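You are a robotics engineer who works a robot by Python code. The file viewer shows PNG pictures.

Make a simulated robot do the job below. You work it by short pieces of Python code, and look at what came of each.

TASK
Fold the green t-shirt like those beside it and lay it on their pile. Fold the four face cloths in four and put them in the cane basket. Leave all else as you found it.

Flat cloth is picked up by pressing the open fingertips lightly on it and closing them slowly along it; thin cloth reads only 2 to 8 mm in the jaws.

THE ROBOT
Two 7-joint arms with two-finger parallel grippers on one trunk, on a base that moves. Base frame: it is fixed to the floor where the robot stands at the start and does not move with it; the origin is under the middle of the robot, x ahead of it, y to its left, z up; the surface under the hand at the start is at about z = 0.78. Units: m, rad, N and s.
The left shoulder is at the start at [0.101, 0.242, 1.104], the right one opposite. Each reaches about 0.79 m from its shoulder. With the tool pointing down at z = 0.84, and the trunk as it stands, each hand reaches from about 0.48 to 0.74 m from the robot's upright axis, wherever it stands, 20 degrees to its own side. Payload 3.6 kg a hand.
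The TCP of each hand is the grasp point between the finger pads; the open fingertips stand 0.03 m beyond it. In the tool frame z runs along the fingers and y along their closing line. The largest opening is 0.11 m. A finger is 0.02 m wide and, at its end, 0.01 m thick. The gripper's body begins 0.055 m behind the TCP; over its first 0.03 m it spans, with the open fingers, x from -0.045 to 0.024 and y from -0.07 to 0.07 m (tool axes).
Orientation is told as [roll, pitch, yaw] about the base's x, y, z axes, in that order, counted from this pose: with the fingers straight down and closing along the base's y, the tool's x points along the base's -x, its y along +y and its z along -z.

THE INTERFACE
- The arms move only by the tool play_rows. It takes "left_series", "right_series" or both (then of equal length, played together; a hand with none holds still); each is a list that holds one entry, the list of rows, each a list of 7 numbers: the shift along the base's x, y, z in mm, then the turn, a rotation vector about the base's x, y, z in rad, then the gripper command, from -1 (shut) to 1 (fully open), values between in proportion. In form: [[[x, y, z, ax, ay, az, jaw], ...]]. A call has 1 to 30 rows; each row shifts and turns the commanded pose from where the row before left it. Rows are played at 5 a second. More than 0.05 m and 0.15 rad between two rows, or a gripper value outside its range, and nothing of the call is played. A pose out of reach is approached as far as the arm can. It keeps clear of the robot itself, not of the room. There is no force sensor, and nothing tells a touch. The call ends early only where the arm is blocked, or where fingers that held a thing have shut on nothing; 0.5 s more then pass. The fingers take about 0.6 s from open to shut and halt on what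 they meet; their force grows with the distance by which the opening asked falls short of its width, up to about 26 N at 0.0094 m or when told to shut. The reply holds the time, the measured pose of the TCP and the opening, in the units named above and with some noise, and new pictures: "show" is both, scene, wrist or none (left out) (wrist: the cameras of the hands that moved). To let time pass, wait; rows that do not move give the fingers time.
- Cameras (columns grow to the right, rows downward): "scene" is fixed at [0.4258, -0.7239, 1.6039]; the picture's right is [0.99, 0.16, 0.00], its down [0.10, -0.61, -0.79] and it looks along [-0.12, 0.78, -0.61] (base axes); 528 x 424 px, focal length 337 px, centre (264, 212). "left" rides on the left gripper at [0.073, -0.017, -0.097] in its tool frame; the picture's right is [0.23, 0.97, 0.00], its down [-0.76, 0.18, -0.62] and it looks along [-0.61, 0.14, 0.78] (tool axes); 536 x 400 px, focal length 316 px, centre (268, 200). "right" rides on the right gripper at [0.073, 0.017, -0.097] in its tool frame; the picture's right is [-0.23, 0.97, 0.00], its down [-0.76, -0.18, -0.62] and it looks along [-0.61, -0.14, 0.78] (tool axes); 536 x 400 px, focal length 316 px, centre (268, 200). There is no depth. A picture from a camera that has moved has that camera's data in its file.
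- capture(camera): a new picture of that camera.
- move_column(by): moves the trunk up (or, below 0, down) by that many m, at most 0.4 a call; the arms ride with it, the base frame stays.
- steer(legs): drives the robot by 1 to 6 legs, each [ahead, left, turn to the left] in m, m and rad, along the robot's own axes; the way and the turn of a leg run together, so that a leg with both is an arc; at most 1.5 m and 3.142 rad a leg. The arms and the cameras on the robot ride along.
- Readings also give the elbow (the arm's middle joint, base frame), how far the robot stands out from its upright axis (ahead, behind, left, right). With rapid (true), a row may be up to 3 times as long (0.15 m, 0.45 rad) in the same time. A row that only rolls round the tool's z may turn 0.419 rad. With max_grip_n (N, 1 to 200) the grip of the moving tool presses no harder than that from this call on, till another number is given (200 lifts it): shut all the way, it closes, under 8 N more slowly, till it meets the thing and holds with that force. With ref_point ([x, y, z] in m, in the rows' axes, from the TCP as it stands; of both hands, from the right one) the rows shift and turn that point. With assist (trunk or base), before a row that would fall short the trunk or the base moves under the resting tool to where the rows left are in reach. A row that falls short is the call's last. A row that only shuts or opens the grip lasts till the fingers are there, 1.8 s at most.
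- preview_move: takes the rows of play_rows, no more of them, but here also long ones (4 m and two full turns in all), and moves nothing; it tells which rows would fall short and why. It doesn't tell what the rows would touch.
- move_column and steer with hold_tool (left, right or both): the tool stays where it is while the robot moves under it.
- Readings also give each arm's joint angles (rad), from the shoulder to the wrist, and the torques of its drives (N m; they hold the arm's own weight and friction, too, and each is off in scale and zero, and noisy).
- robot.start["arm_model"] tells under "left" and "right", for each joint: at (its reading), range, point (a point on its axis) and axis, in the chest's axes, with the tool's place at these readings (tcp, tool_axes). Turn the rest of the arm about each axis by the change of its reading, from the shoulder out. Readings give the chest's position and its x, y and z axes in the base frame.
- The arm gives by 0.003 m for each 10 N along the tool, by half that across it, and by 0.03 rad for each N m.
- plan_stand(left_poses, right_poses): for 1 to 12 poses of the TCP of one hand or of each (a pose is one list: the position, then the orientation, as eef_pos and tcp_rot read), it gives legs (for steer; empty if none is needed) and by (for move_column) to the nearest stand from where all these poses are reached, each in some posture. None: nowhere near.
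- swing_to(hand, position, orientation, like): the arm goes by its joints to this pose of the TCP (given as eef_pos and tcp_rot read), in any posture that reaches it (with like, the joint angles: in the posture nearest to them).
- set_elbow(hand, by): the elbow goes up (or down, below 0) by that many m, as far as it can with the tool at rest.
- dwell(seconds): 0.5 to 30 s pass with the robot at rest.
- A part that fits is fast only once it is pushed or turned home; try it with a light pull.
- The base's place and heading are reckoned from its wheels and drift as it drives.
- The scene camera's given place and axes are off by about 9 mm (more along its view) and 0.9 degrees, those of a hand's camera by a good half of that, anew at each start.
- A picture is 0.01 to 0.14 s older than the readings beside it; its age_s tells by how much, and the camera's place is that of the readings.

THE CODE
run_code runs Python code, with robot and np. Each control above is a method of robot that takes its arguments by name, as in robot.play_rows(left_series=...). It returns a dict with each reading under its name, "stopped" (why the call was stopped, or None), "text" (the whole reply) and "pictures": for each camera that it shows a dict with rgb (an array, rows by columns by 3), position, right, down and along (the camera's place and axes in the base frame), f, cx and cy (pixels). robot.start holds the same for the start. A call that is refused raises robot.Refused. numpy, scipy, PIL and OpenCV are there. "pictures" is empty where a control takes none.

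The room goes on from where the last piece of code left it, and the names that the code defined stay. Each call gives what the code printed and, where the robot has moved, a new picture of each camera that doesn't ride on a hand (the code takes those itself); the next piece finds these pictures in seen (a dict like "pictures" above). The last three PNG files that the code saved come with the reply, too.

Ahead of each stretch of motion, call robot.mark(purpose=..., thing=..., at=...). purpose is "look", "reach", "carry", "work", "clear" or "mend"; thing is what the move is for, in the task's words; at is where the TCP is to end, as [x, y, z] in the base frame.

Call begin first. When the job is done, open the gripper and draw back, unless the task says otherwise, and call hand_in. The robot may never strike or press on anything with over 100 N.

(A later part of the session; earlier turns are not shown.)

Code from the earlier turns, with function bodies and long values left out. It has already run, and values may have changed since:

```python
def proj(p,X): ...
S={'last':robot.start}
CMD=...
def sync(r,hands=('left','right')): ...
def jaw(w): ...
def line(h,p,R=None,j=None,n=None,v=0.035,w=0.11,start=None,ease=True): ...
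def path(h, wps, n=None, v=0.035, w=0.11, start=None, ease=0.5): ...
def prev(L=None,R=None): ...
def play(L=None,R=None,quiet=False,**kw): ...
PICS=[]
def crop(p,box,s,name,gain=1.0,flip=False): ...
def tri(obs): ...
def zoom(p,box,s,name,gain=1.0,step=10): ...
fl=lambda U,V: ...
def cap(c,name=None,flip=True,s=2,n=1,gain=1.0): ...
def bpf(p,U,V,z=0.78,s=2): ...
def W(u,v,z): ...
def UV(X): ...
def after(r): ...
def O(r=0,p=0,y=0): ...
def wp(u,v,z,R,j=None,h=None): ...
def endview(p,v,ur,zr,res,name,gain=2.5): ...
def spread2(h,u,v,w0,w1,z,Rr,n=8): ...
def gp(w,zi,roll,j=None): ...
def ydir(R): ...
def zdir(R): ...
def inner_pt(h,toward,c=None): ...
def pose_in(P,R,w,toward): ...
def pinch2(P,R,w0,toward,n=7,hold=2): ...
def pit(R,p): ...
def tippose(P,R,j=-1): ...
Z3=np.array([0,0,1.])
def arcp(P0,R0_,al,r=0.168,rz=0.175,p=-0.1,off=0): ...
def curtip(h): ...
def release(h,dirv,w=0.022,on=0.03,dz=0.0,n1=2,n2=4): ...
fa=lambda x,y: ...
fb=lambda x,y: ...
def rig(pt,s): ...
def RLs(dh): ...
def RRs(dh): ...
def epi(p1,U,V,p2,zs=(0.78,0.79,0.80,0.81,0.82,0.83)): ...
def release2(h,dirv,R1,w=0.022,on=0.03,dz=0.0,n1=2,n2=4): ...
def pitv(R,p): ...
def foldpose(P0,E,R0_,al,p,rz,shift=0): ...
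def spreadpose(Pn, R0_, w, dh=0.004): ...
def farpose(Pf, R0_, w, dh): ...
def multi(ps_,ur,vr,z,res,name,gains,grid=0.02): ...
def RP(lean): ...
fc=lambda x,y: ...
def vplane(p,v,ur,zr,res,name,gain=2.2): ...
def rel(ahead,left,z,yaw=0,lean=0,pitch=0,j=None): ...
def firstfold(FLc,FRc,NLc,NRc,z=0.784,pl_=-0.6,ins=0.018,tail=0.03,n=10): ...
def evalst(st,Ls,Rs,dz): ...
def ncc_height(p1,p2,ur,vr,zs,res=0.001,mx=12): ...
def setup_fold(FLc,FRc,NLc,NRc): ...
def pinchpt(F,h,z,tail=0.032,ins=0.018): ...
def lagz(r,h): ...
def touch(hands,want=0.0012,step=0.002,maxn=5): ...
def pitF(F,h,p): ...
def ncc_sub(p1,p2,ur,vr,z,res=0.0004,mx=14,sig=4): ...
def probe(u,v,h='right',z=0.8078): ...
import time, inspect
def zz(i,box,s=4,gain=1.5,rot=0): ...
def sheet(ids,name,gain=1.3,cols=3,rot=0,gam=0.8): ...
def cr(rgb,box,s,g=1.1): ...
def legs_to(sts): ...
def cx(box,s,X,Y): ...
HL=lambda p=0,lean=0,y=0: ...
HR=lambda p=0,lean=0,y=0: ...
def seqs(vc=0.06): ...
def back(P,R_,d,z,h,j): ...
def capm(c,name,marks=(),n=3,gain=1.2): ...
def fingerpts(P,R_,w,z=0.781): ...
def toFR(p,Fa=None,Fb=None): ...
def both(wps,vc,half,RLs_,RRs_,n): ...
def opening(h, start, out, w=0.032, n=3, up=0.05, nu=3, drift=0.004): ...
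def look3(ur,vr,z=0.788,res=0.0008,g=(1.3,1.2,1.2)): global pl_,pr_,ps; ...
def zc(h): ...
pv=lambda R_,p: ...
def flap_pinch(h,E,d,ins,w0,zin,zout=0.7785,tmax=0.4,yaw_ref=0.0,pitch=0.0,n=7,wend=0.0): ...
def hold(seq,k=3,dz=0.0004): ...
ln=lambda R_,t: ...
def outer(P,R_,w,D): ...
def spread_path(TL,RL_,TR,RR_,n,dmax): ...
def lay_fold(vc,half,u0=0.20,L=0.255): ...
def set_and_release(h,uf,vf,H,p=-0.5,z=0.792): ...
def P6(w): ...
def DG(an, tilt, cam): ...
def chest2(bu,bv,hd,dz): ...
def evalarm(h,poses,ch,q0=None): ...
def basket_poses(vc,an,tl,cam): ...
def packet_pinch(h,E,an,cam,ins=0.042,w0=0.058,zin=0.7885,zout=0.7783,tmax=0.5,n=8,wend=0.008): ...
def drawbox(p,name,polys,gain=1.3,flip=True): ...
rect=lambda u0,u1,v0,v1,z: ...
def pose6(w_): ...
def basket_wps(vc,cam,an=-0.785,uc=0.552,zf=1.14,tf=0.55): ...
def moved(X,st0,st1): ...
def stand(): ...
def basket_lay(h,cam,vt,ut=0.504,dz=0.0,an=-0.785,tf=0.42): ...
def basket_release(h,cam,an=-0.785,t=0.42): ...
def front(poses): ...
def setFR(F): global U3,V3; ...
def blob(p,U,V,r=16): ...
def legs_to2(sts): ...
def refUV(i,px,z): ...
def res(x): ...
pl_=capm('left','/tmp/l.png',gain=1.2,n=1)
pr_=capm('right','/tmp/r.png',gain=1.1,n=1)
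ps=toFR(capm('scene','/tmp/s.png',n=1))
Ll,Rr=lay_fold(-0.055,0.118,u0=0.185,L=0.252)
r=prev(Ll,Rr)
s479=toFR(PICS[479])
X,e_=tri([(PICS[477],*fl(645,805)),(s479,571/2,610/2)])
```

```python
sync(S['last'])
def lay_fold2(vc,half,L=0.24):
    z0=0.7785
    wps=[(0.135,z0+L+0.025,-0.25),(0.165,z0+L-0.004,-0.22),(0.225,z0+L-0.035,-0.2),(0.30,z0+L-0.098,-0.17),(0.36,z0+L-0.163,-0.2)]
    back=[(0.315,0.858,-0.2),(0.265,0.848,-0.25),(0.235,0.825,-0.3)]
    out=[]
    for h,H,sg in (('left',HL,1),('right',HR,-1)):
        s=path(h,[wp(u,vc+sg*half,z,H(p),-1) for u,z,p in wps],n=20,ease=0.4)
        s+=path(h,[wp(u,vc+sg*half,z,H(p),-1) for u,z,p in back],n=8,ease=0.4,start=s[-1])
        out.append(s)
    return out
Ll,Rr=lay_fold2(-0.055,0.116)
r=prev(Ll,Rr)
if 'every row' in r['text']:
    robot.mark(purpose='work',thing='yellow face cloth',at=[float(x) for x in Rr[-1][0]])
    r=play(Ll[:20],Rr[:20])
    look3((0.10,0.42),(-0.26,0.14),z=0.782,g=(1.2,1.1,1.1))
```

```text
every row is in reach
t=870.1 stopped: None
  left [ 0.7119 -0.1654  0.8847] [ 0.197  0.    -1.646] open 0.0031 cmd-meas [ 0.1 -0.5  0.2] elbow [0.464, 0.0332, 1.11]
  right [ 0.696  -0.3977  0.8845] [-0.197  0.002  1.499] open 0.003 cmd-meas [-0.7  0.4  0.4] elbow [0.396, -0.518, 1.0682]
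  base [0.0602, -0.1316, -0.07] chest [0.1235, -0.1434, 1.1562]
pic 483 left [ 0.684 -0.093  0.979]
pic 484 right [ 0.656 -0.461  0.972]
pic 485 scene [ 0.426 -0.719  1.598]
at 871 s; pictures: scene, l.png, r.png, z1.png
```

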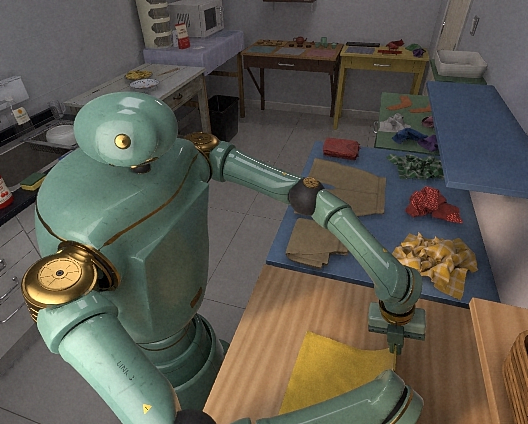

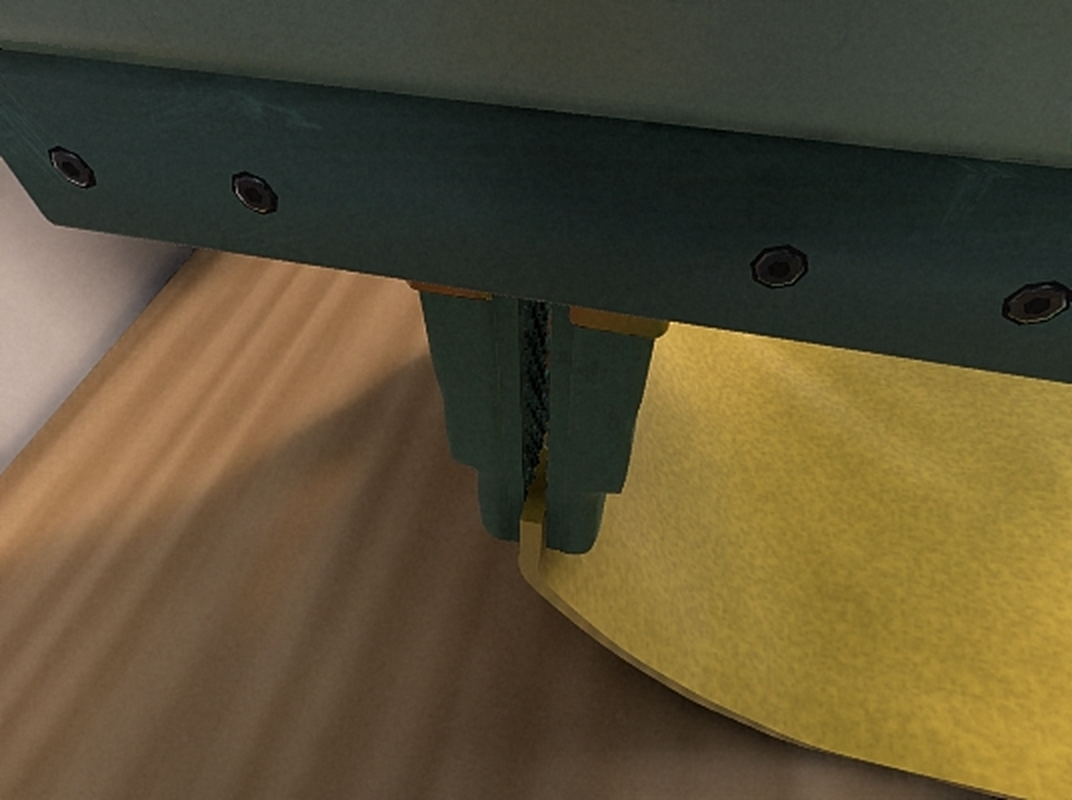

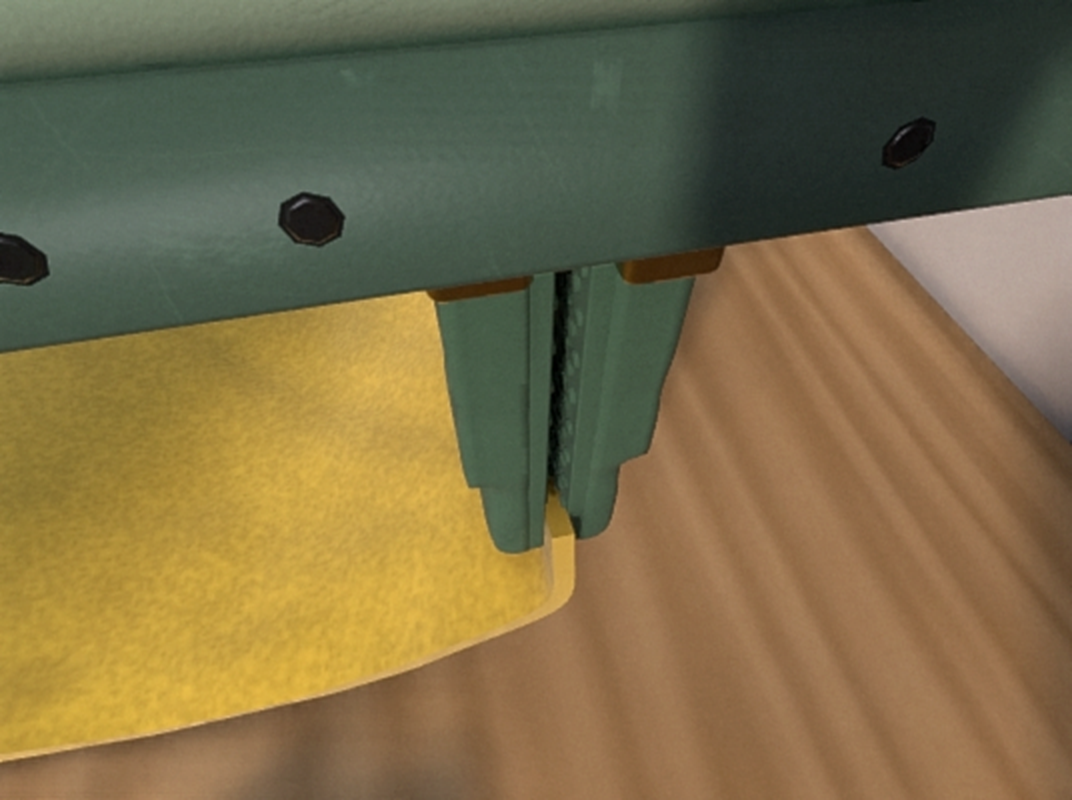

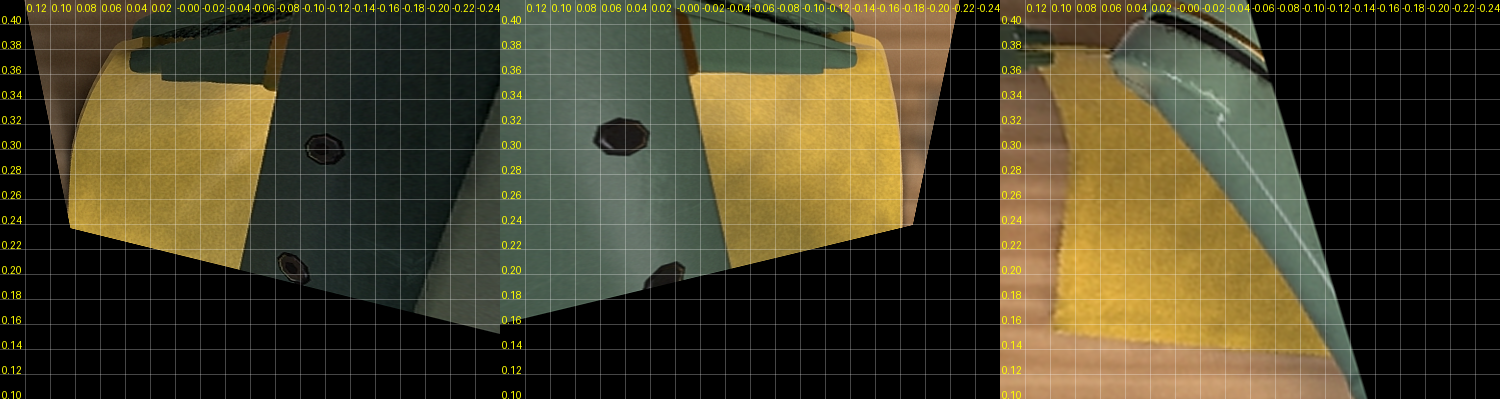

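```python
sync(S['last'])
back=[(0.30,0.864,-0.2),(0.24,0.854,-0.25),(0.197,0.828,-0.3)]
Ll=path('left',[wp(u+0.002*i,0.061+0.003*(i+1),z,HL(p),-1) for i,(u,z,p) in enumerate(back)],n=10,ease=0.4)
Rr=path('right',[wp(u-0.003*i,-0.171+0.002*(i+1),z,HR(p),-1) for i,(u,z,p) in enumerate(back)],n=10,ease=0.4)
r=prev(Ll,Rr)
if 'every row' in r['text']:
    r=play(Ll,Rr)
    look3((0.09,0.34),(-0.24,0.14),z=0.782,res=0.0007,g=(1.2,1.1,1.1))
```

```text
every row is in reach
t=874.2 stopped: None
  left [ 0.5517 -0.1455  0.857 ] [ 0.3    0.002 -1.639] open 0.0031 cmd-meas [-0.5  0.2 -0.3] elbow [0.469, 0.1361, 1.1151]
  right [ 0.5237 -0.3789  0.8566] [-0.297 -0.004  1.498] open 0.003 cmd-meas [ 0.6 -0.1  0.1] elbow [0.307, -0.6158, 1.0452]
  base [0.0602, -0.1316, -0.07] chest [0.1234, -0.1434, 1.1565]
pic 486 left [ 0.514 -0.073  0.948]
pic 487 right [ 0.476 -0.442  0.94 ]
pic 488 scene [ 0.426 -0.719  1.598]
at 874 s; pictures: scene, l.png, r.png, z1.png
```

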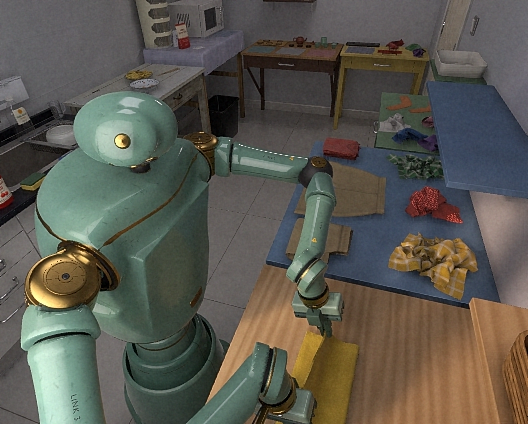

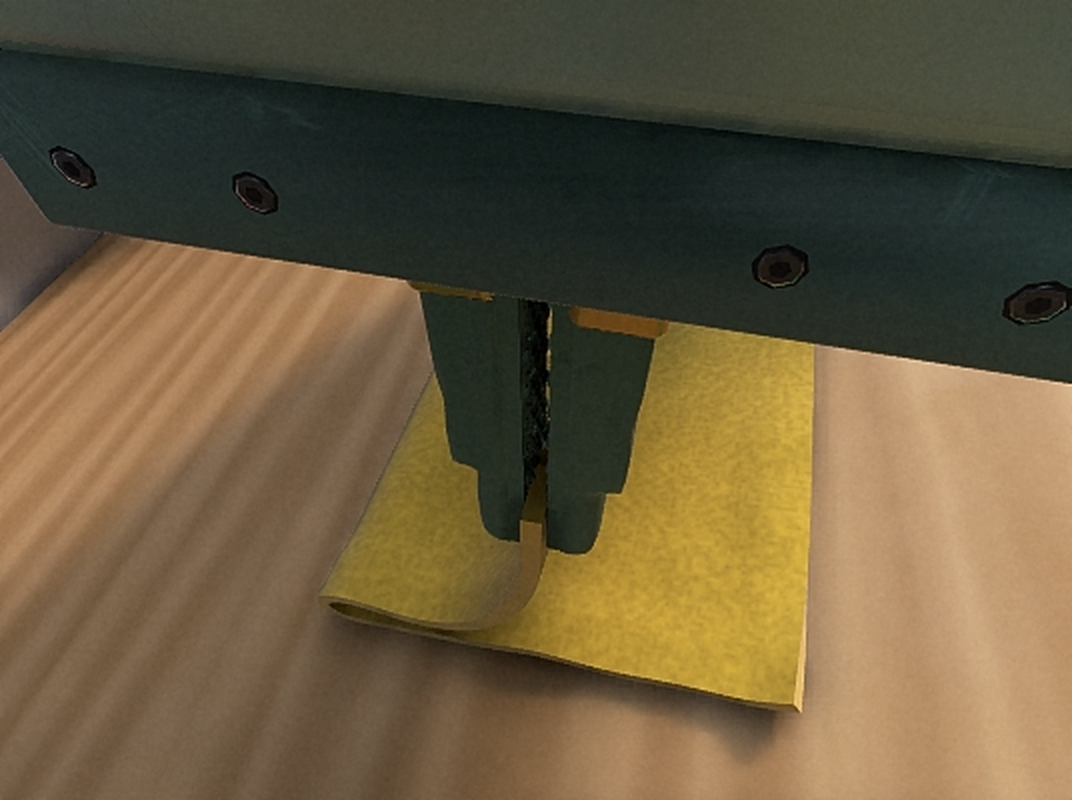

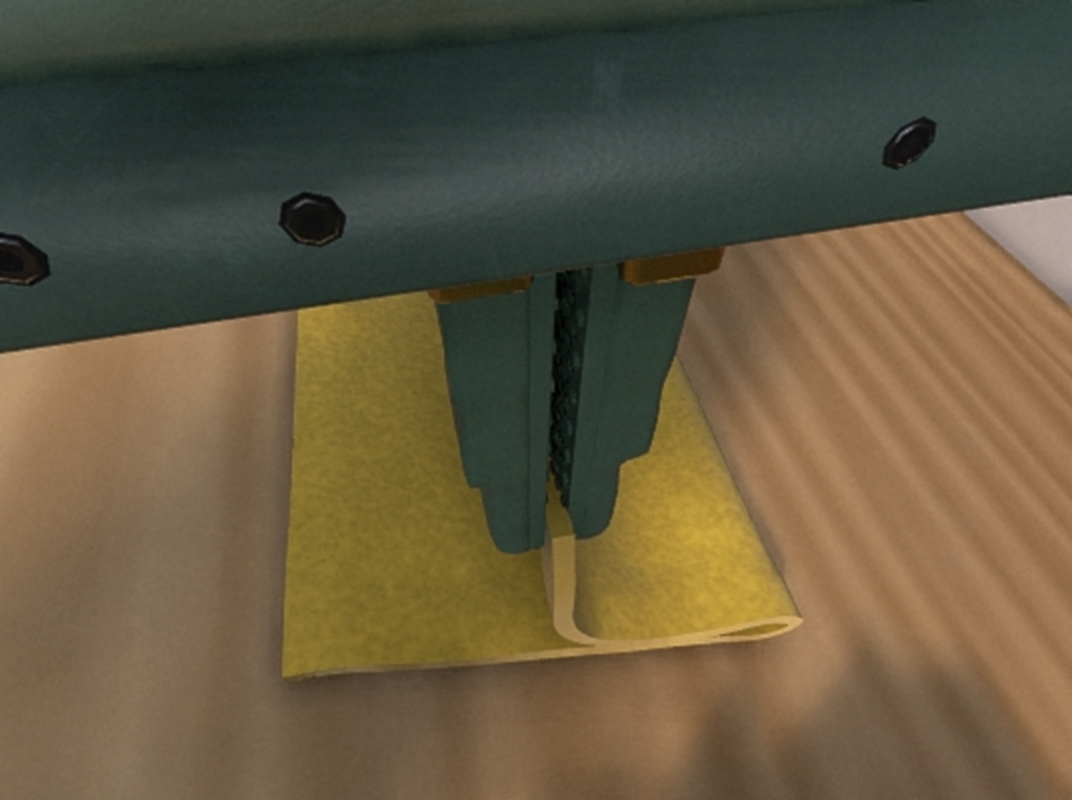

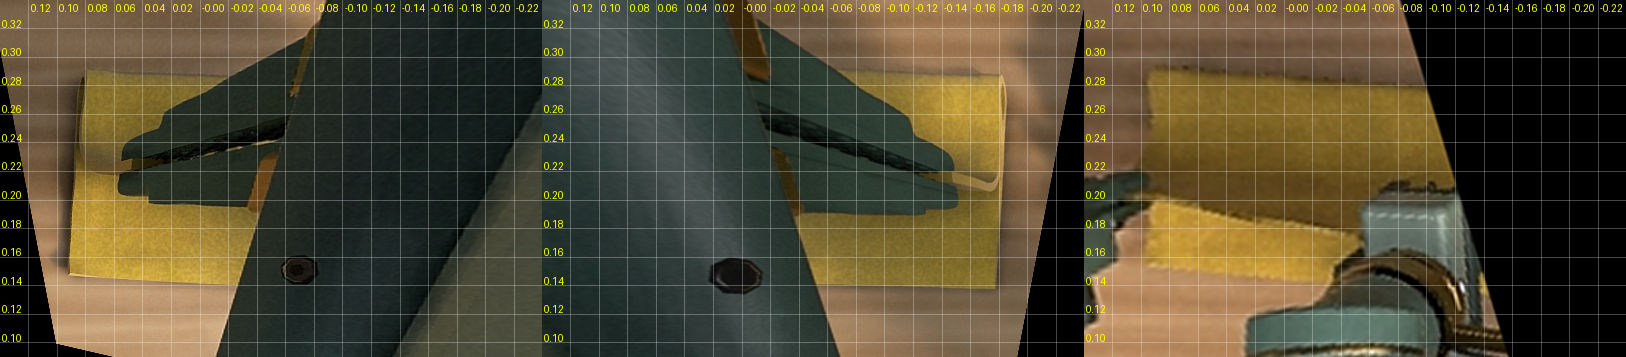

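```python
sync(S['last'])
Ll=path('left',[wp(0.177,0.075,0.812,HL(-0.4),-1,'left')],n=4)
Rr=path('right',[wp(0.160,-0.160,0.812,HR(-0.4),-1,'right')],n=4)
r=prev(Ll,Rr)
if 'every row' in r['text']:
    r=play(Ll,Rr)
    look3((0.09,0.34),(-0.24,0.14),z=0.783,res=0.0007,g=(1.2,1.1,1.1))
```

```text
every row is in reach
t=875.5 stopped: None
  left [ 0.5251 -0.1386  0.8401] [ 0.398 -0.002 -1.649] open 0.003 cmd-meas [-0.3  0.2 -0.9] elbow [0.4659, 0.143, 1.1029]
  right [ 0.4908 -0.3707  0.8421] [-0.407  0.005  1.496] open 0.003 cmd-meas [ 0.1 -0.8 -0.2] elbow [0.2881, -0.6241, 1.031]
  base [0.0603, -0.1316, -0.07] chest [0.1234, -0.1434, 1.1565]
pic 489 left [ 0.479 -0.064  0.926]
pic 490 right [ 0.434 -0.432  0.921]
pic 491 scene [ 0.426 -0.719  1.598]
at 875 s; pictures: scene, l.png, r.png, z1.png
```

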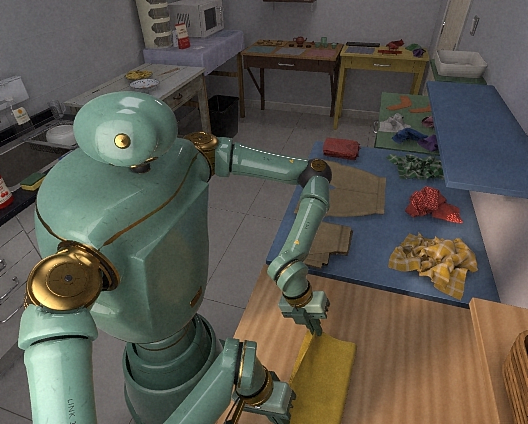

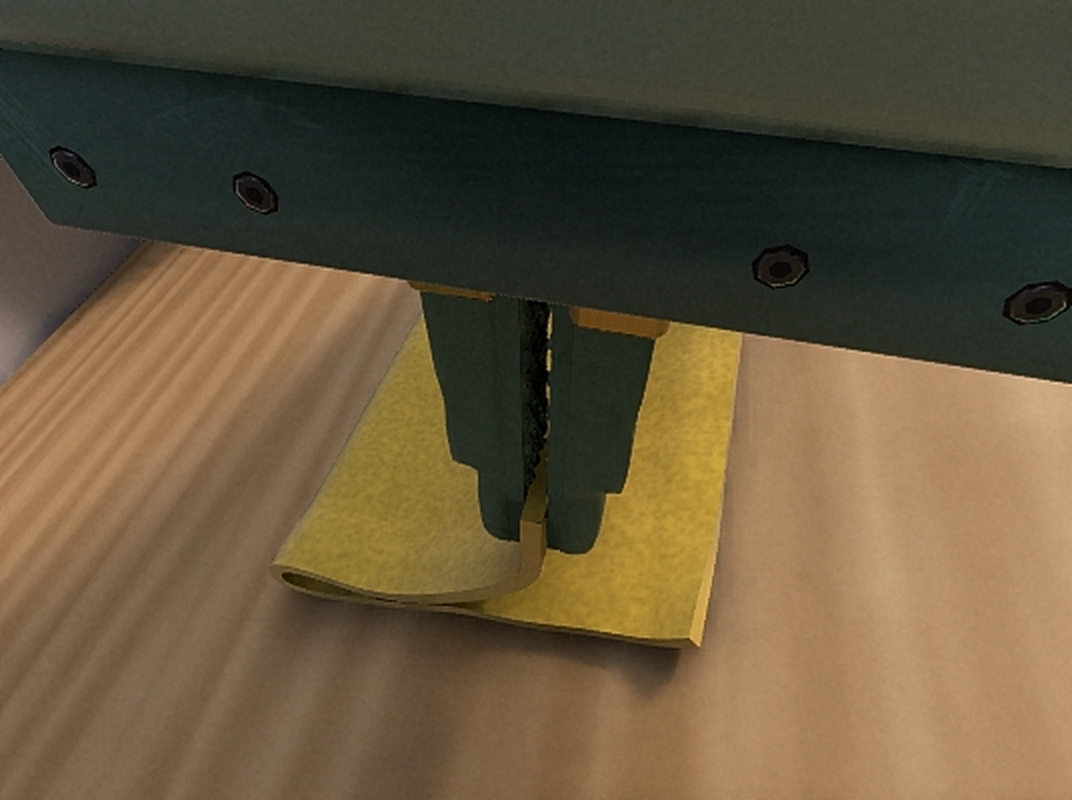

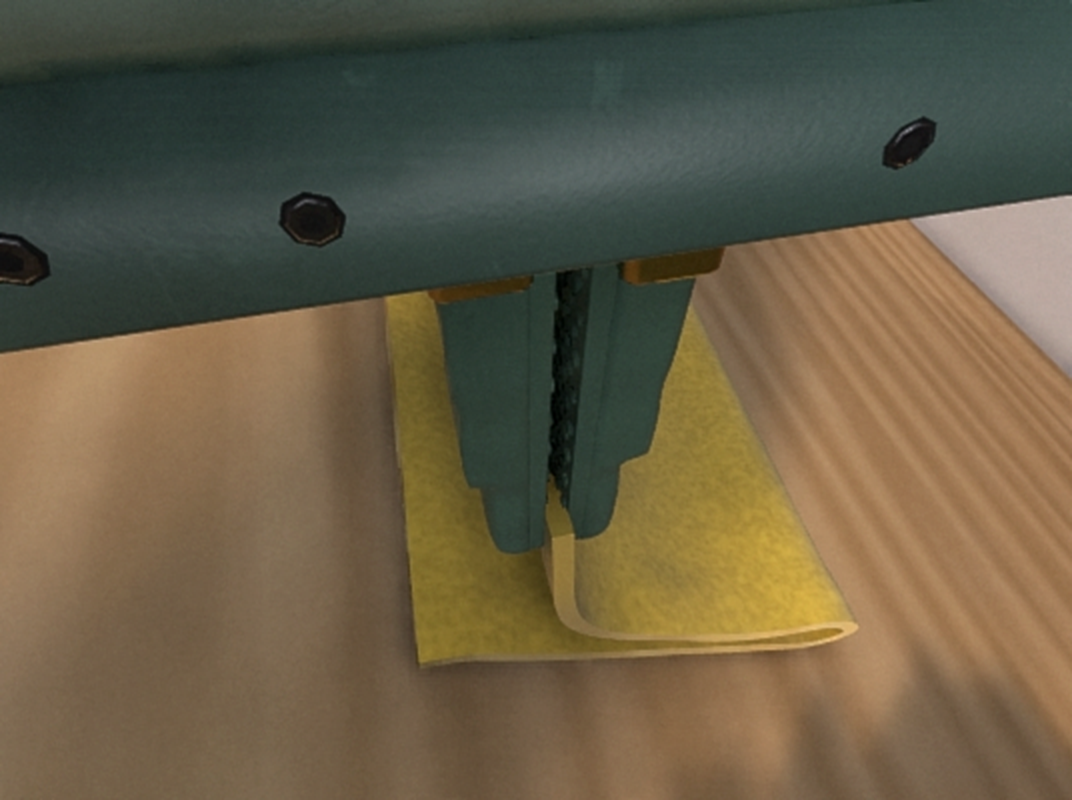

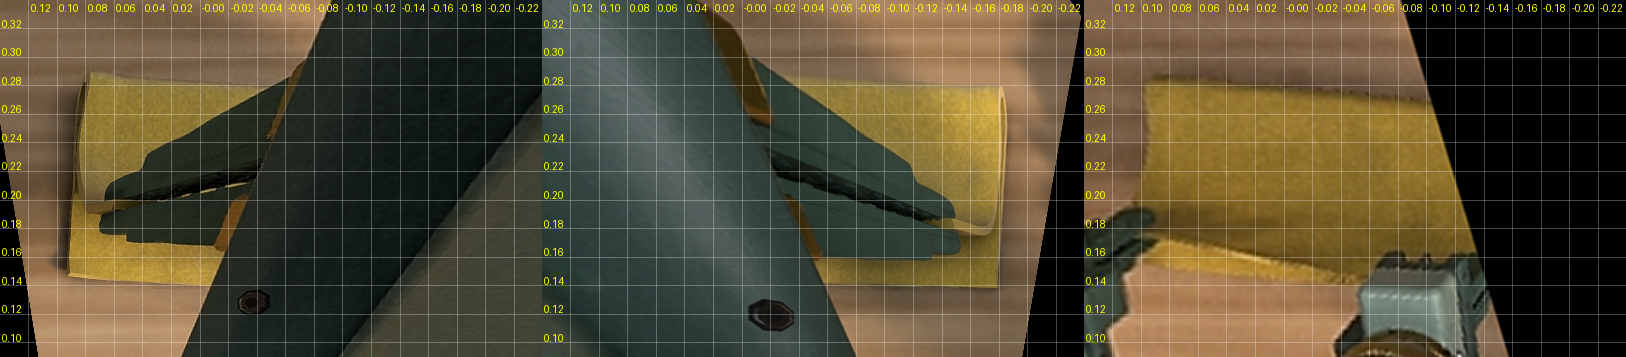

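```python
sync(S['last'])
Ll=set_and_release('left',0.166,0.075,HL); Rr=set_and_release('right',0.153,-0.160,HR)
r=prev(Ll,Rr)
if 'every row' in r['text']:
    robot.mark(purpose='work',thing='yellow face cloth',at=[float(x) for x in Rr[2][0]])
    r=play(Ll[:3],Rr[:3],quiet=True)
    robot.mark(purpose='clear',thing='yellow face cloth',at=[float(x) for x in Rr[-1][0]])
    r=play(Ll[3:],Rr[3:])
    look3((0.09,0.34),(-0.24,0.14),z=0.786,res=0.0007,g=(1.2,1.1,1.1))
```

```text
every row is in reach
t=878.6 stopped: None
  left [ 0.5276 -0.1382  0.8986] [ 0.253 -0.002 -1.641] open 0.044 cmd-meas [ 0.4 -0.4  0.5] elbow [0.469, 0.149, 1.142]
  right [ 0.4983 -0.3722  0.8993] [-0.242 -0.007  1.503] open 0.0439 cmd-meas [-0.1  0.1 -0.2] elbow [0.311, -0.6221, 1.066]
  base [0.0602, -0.1316, -0.07] chest [0.1233, -0.1433, 1.1565]
pic 492 left [ 0.494 -0.065  0.991]
pic 493 right [ 0.455 -0.436  0.984]
pic 494 scene [ 0.426 -0.719  1.598]
at 879 s; pictures: scene, l.png, r.png, z1.png
```

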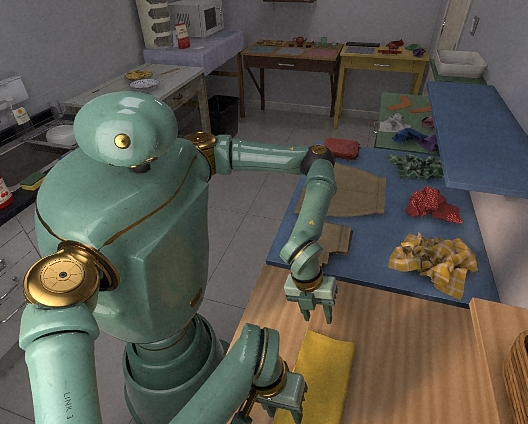

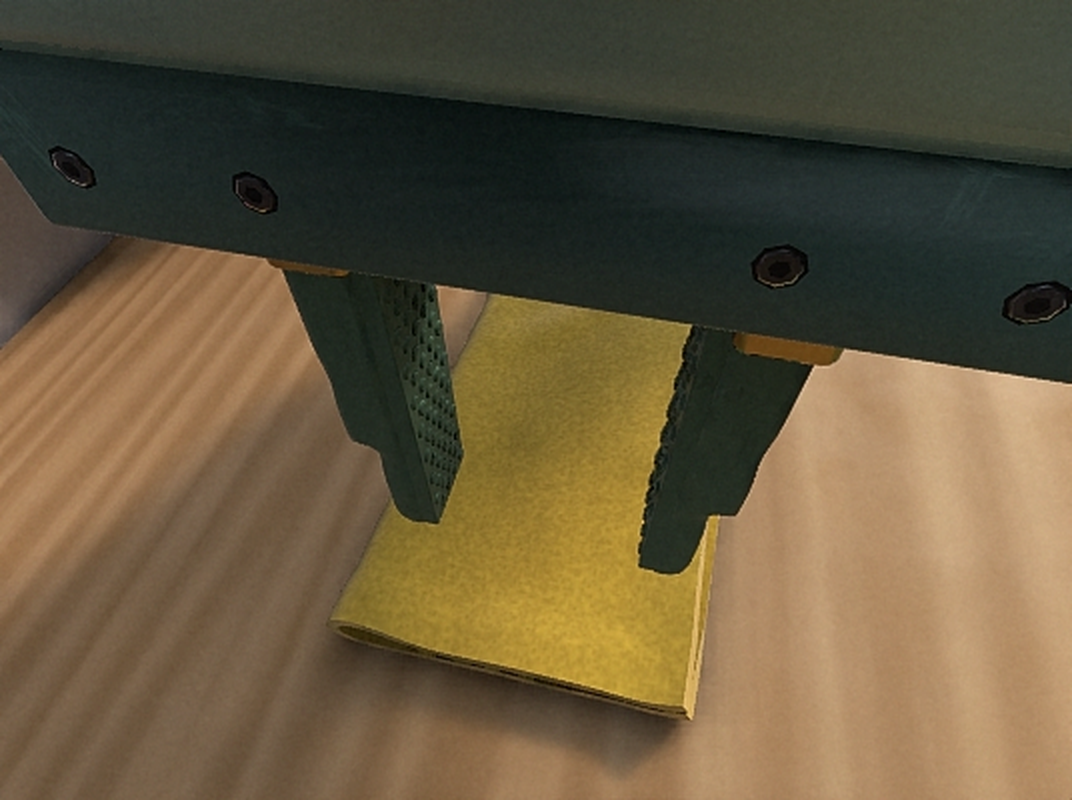

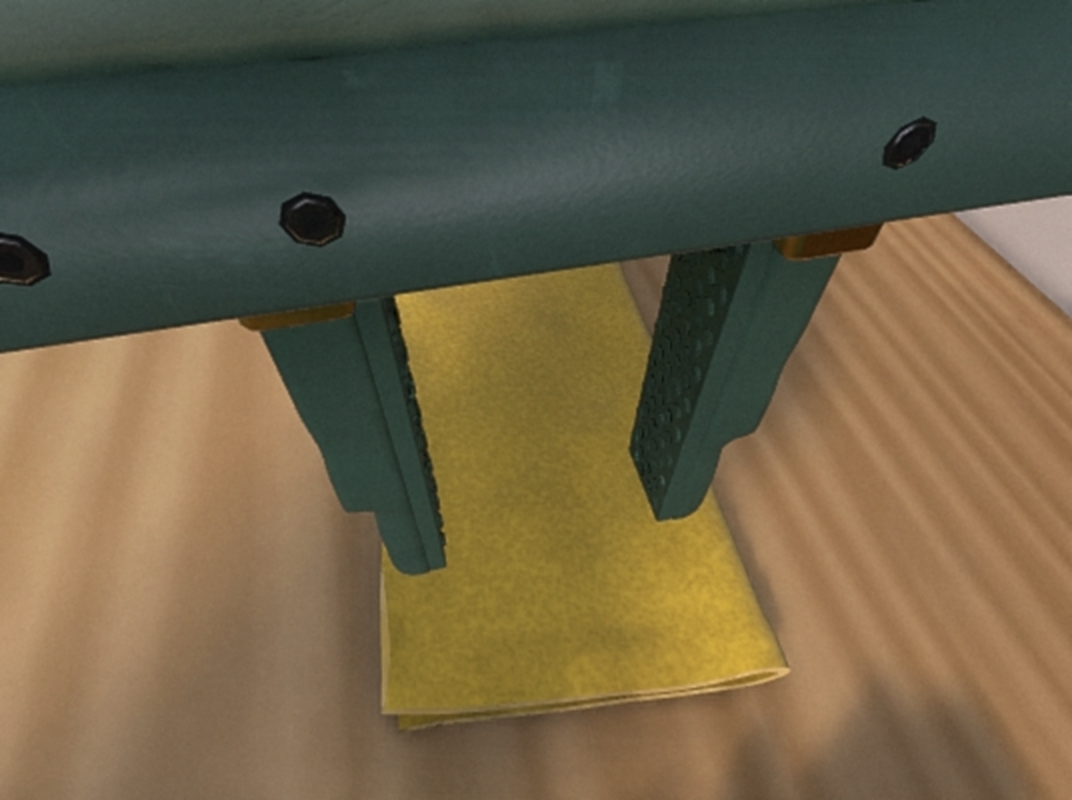

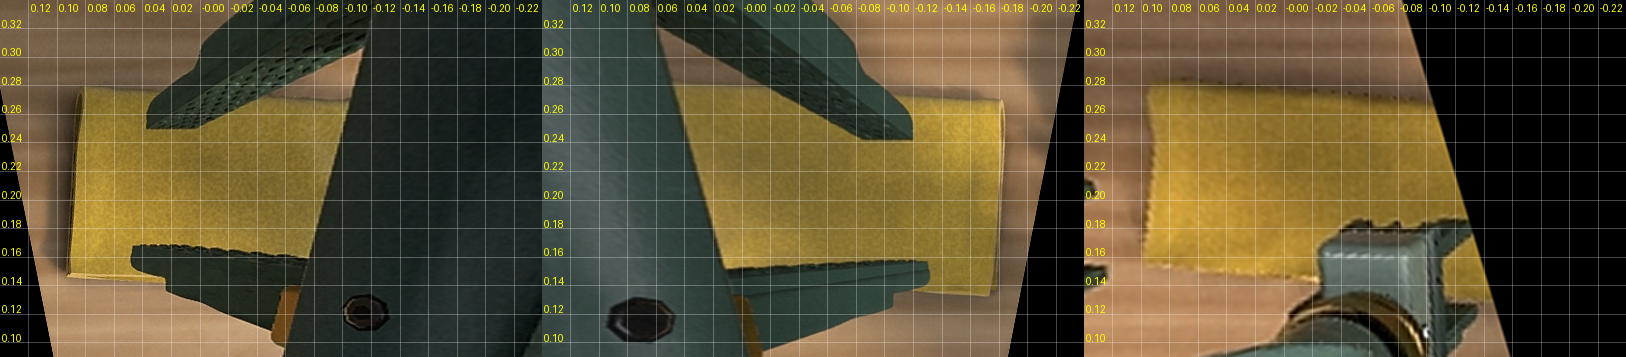

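```python
crop(PICS[449],(350,60,536,250),6,'/tmp/z1.png',2.4,True)
crop(PICS[390],(140,0,350,140),5,'/tmp/z2.png',2.2,True)
crop(PICS[444],(390,0,520,135),7,'/tmp/z3.png',1.6,True)
```

```text
at 879 s; pictures: z1.png, z2.png, z3.png
```

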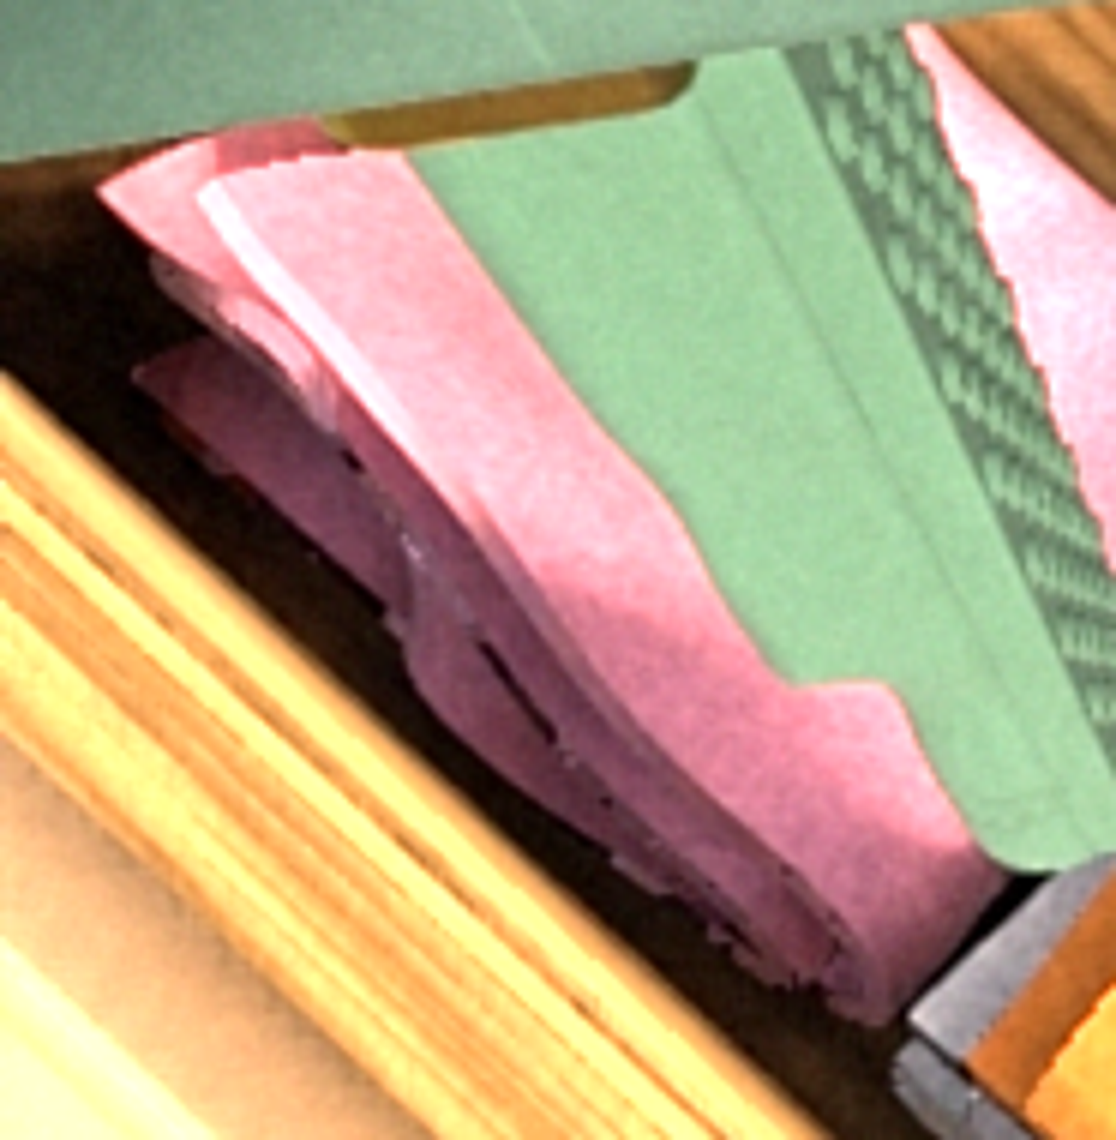

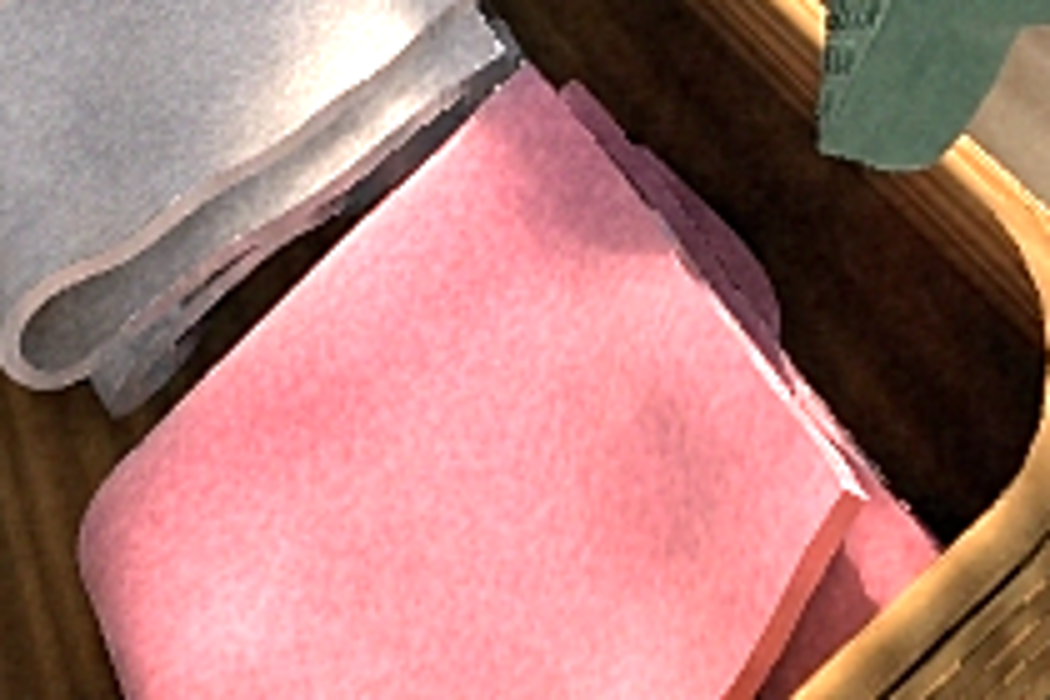

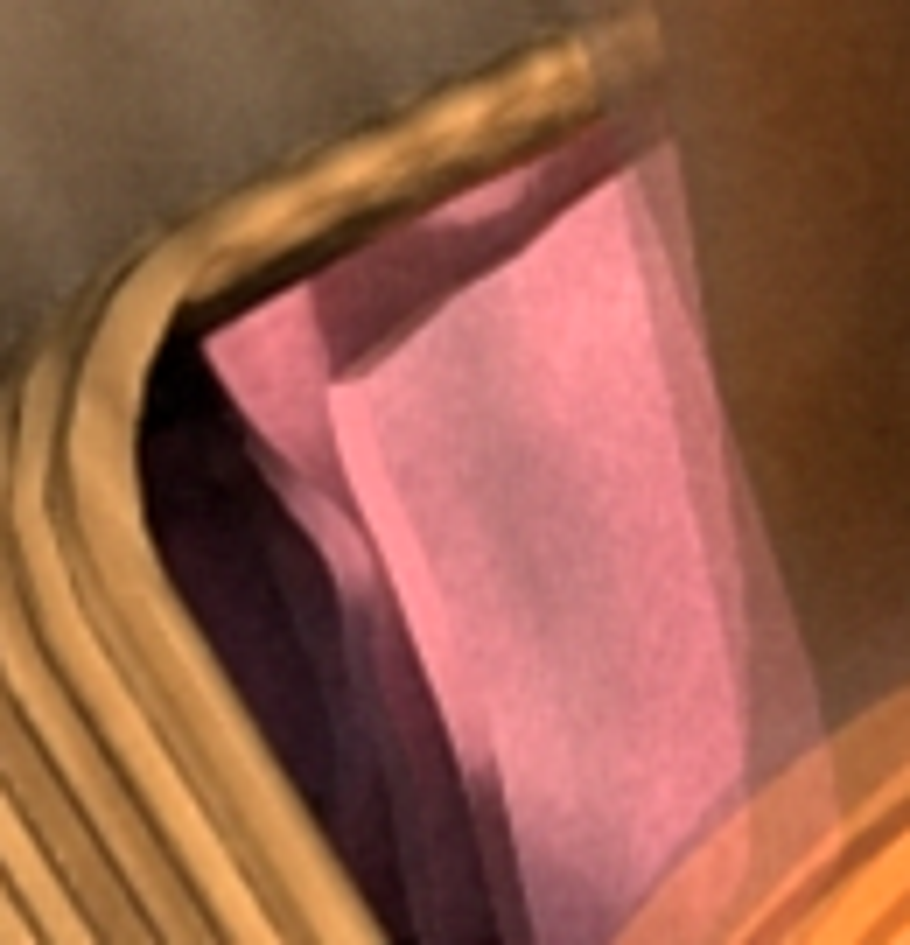

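```python
sync(S['last'])
print(UV(bpf(pr_,600,703,0.781)).round(4),UV(bpf(pl_,510,674,0.785)).round(4))
dax=np.array([0.05,1.0])
fp,Rf0=flap_pinch('right',(0.203,-0.181),dax,0.029,0.041,0.7835,zout=0.7779,tmax=0.3)
Rr=path('right',[(fp[0][0]+Z3*0.03,fp[0][1],fp[0][2])],n=15,ease=0.3)
Rr+=line('right',*fp[0],n=3,start=Rr[-1])
Ll=path('left',[wp(0.17,0.34,0.95,O(0,-0.3,-0.95),jaw(0.08))],n=15,ease=0.4)
r=prev(Ll,Rr+fp)
if 'every row' in r['text']:
    robot.mark(purpose='reach',thing='yellow face cloth',at=[float(x) for x in Rr[-1][0]])
    r=play(Ll,Rr,max_grip_n=10)
    pl_=capm('left','/tmp/l.png',gain=1.2); pr_=capm('right','/tmp/r.png',gain=1.2)
```

```text
[ 0.2002 -0.1797  0.781 ] [0.205 0.089 0.785]
every row is in reach
t=882.6 stopped: None
  left [0.544  0.1325 0.9795] [ 0.003 -0.295 -1.026] open 0.0782 cmd-meas [-0.1  0.7 -0.8] elbow [0.3021, 0.376, 1.1579]
  right [ 0.5439 -0.3922  0.814 ] [ 0.134  0.003 -0.117] open 0.041 cmd-meas [ 0.6  0.3 -1.3] elbow [0.322, -0.6019, 1.042]
  base [0.0602, -0.1316, -0.07] chest [0.1229, -0.143, 1.1571]
pic 495 left [0.482 0.207 1.054]
pic 496 right [ 0.479 -0.38   0.908]
at 883 s; pictures: scene, l.png, r.png
```

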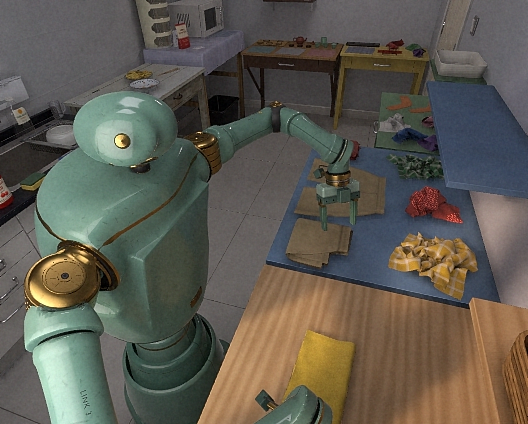

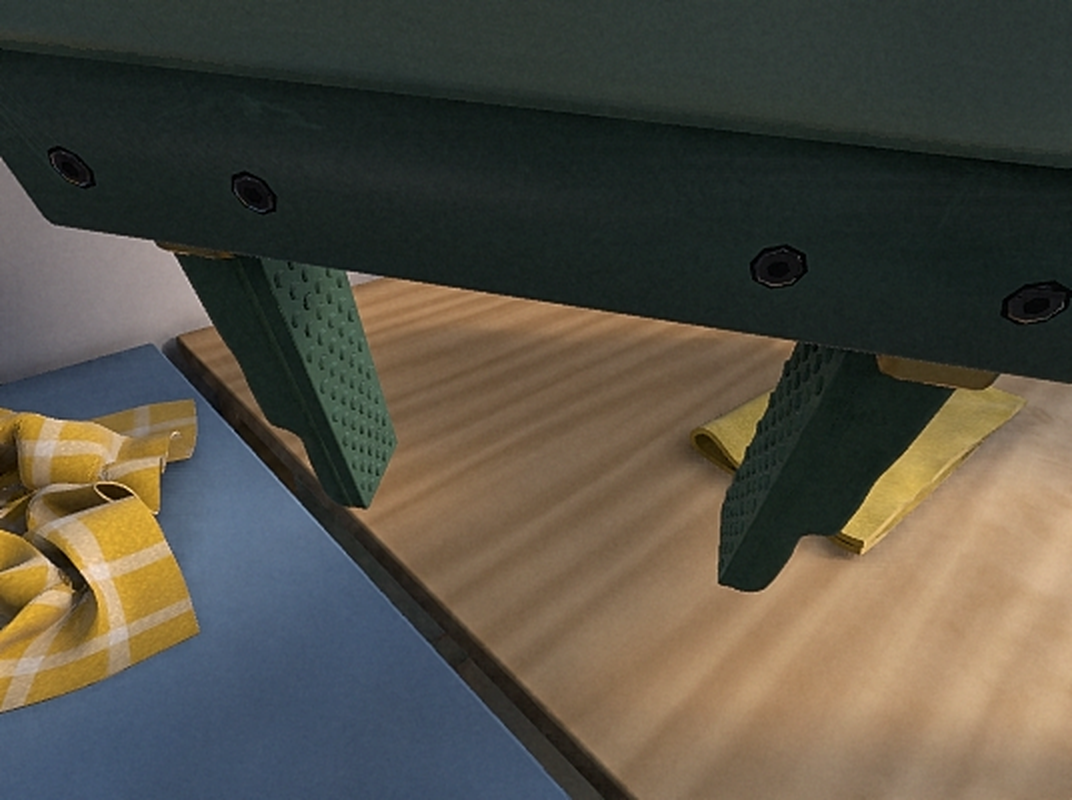

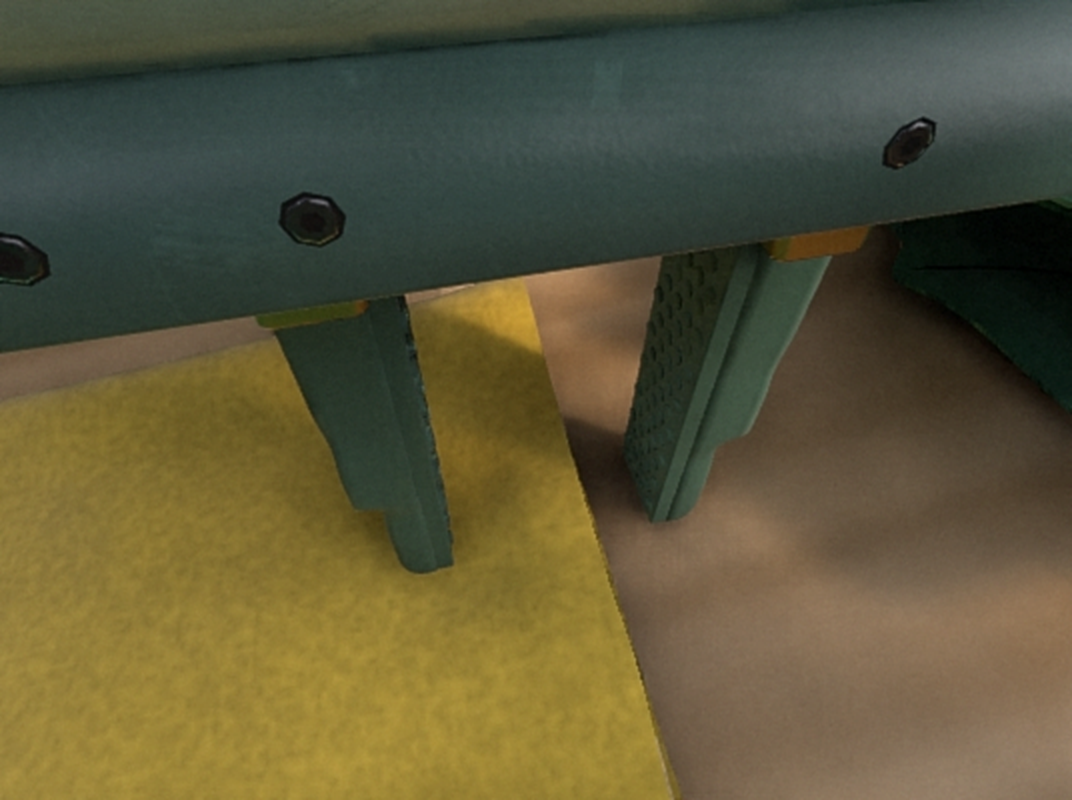

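```python
robot.mark(purpose='work',thing='yellow face cloth',at=[float(x) for x in fp[-1][0]])
seq=hold(fp[1:],3,0.0006)
r=play(None,seq,quiet=True); print(r['right_opening']); pr_=capm('right','/tmp/z1.png',gain=1.2,n=2)
if r['right_opening']>0.003:
    u0,v0,_=UV(curtip('right'))
    Rr=path('right',[wp(u0,v0+0.008,0.812,CMD['right']['R'],-1),wp(u0+0.001,v0+0.026,0.838,ln(Rf0,0.15),-1)],n=4,ease=0.3)
    r=play(None,Rr)
pr_=capm('right','/tmp/r.png',gain=1.2,n=3); pl_=cap('left',n=3); crop(pl_,(0,100,200,240),5,'/tmp/z2.png',1.3,True)
```

```text
0.0106
pic 497 right [ 0.479 -0.379  0.91 ]
t=886.1 stopped: None
  left [0.5446 0.1329 0.979 ] [ 0.003 -0.295 -1.026] open 0.0782 cmd-meas [-0.7  0.3 -0.3] elbow [0.3021, 0.376, 1.1579]
  right [ 0.5497 -0.3457  0.867 ] [ 0.145  0.012 -0.125] open 0.0106 cmd-meas [ 0.3 -0.6  0.7] elbow [0.3501, -0.585, 1.064]
  base [0.0602, -0.1316, -0.07] chest [0.1238, -0.143, 1.1566]
pic 498 right [ 0.485 -0.335  0.962]
pic 499 left [0.482 0.207 1.054]
at 886 s; pictures: scene, z1.png, r.png, z2.png
```

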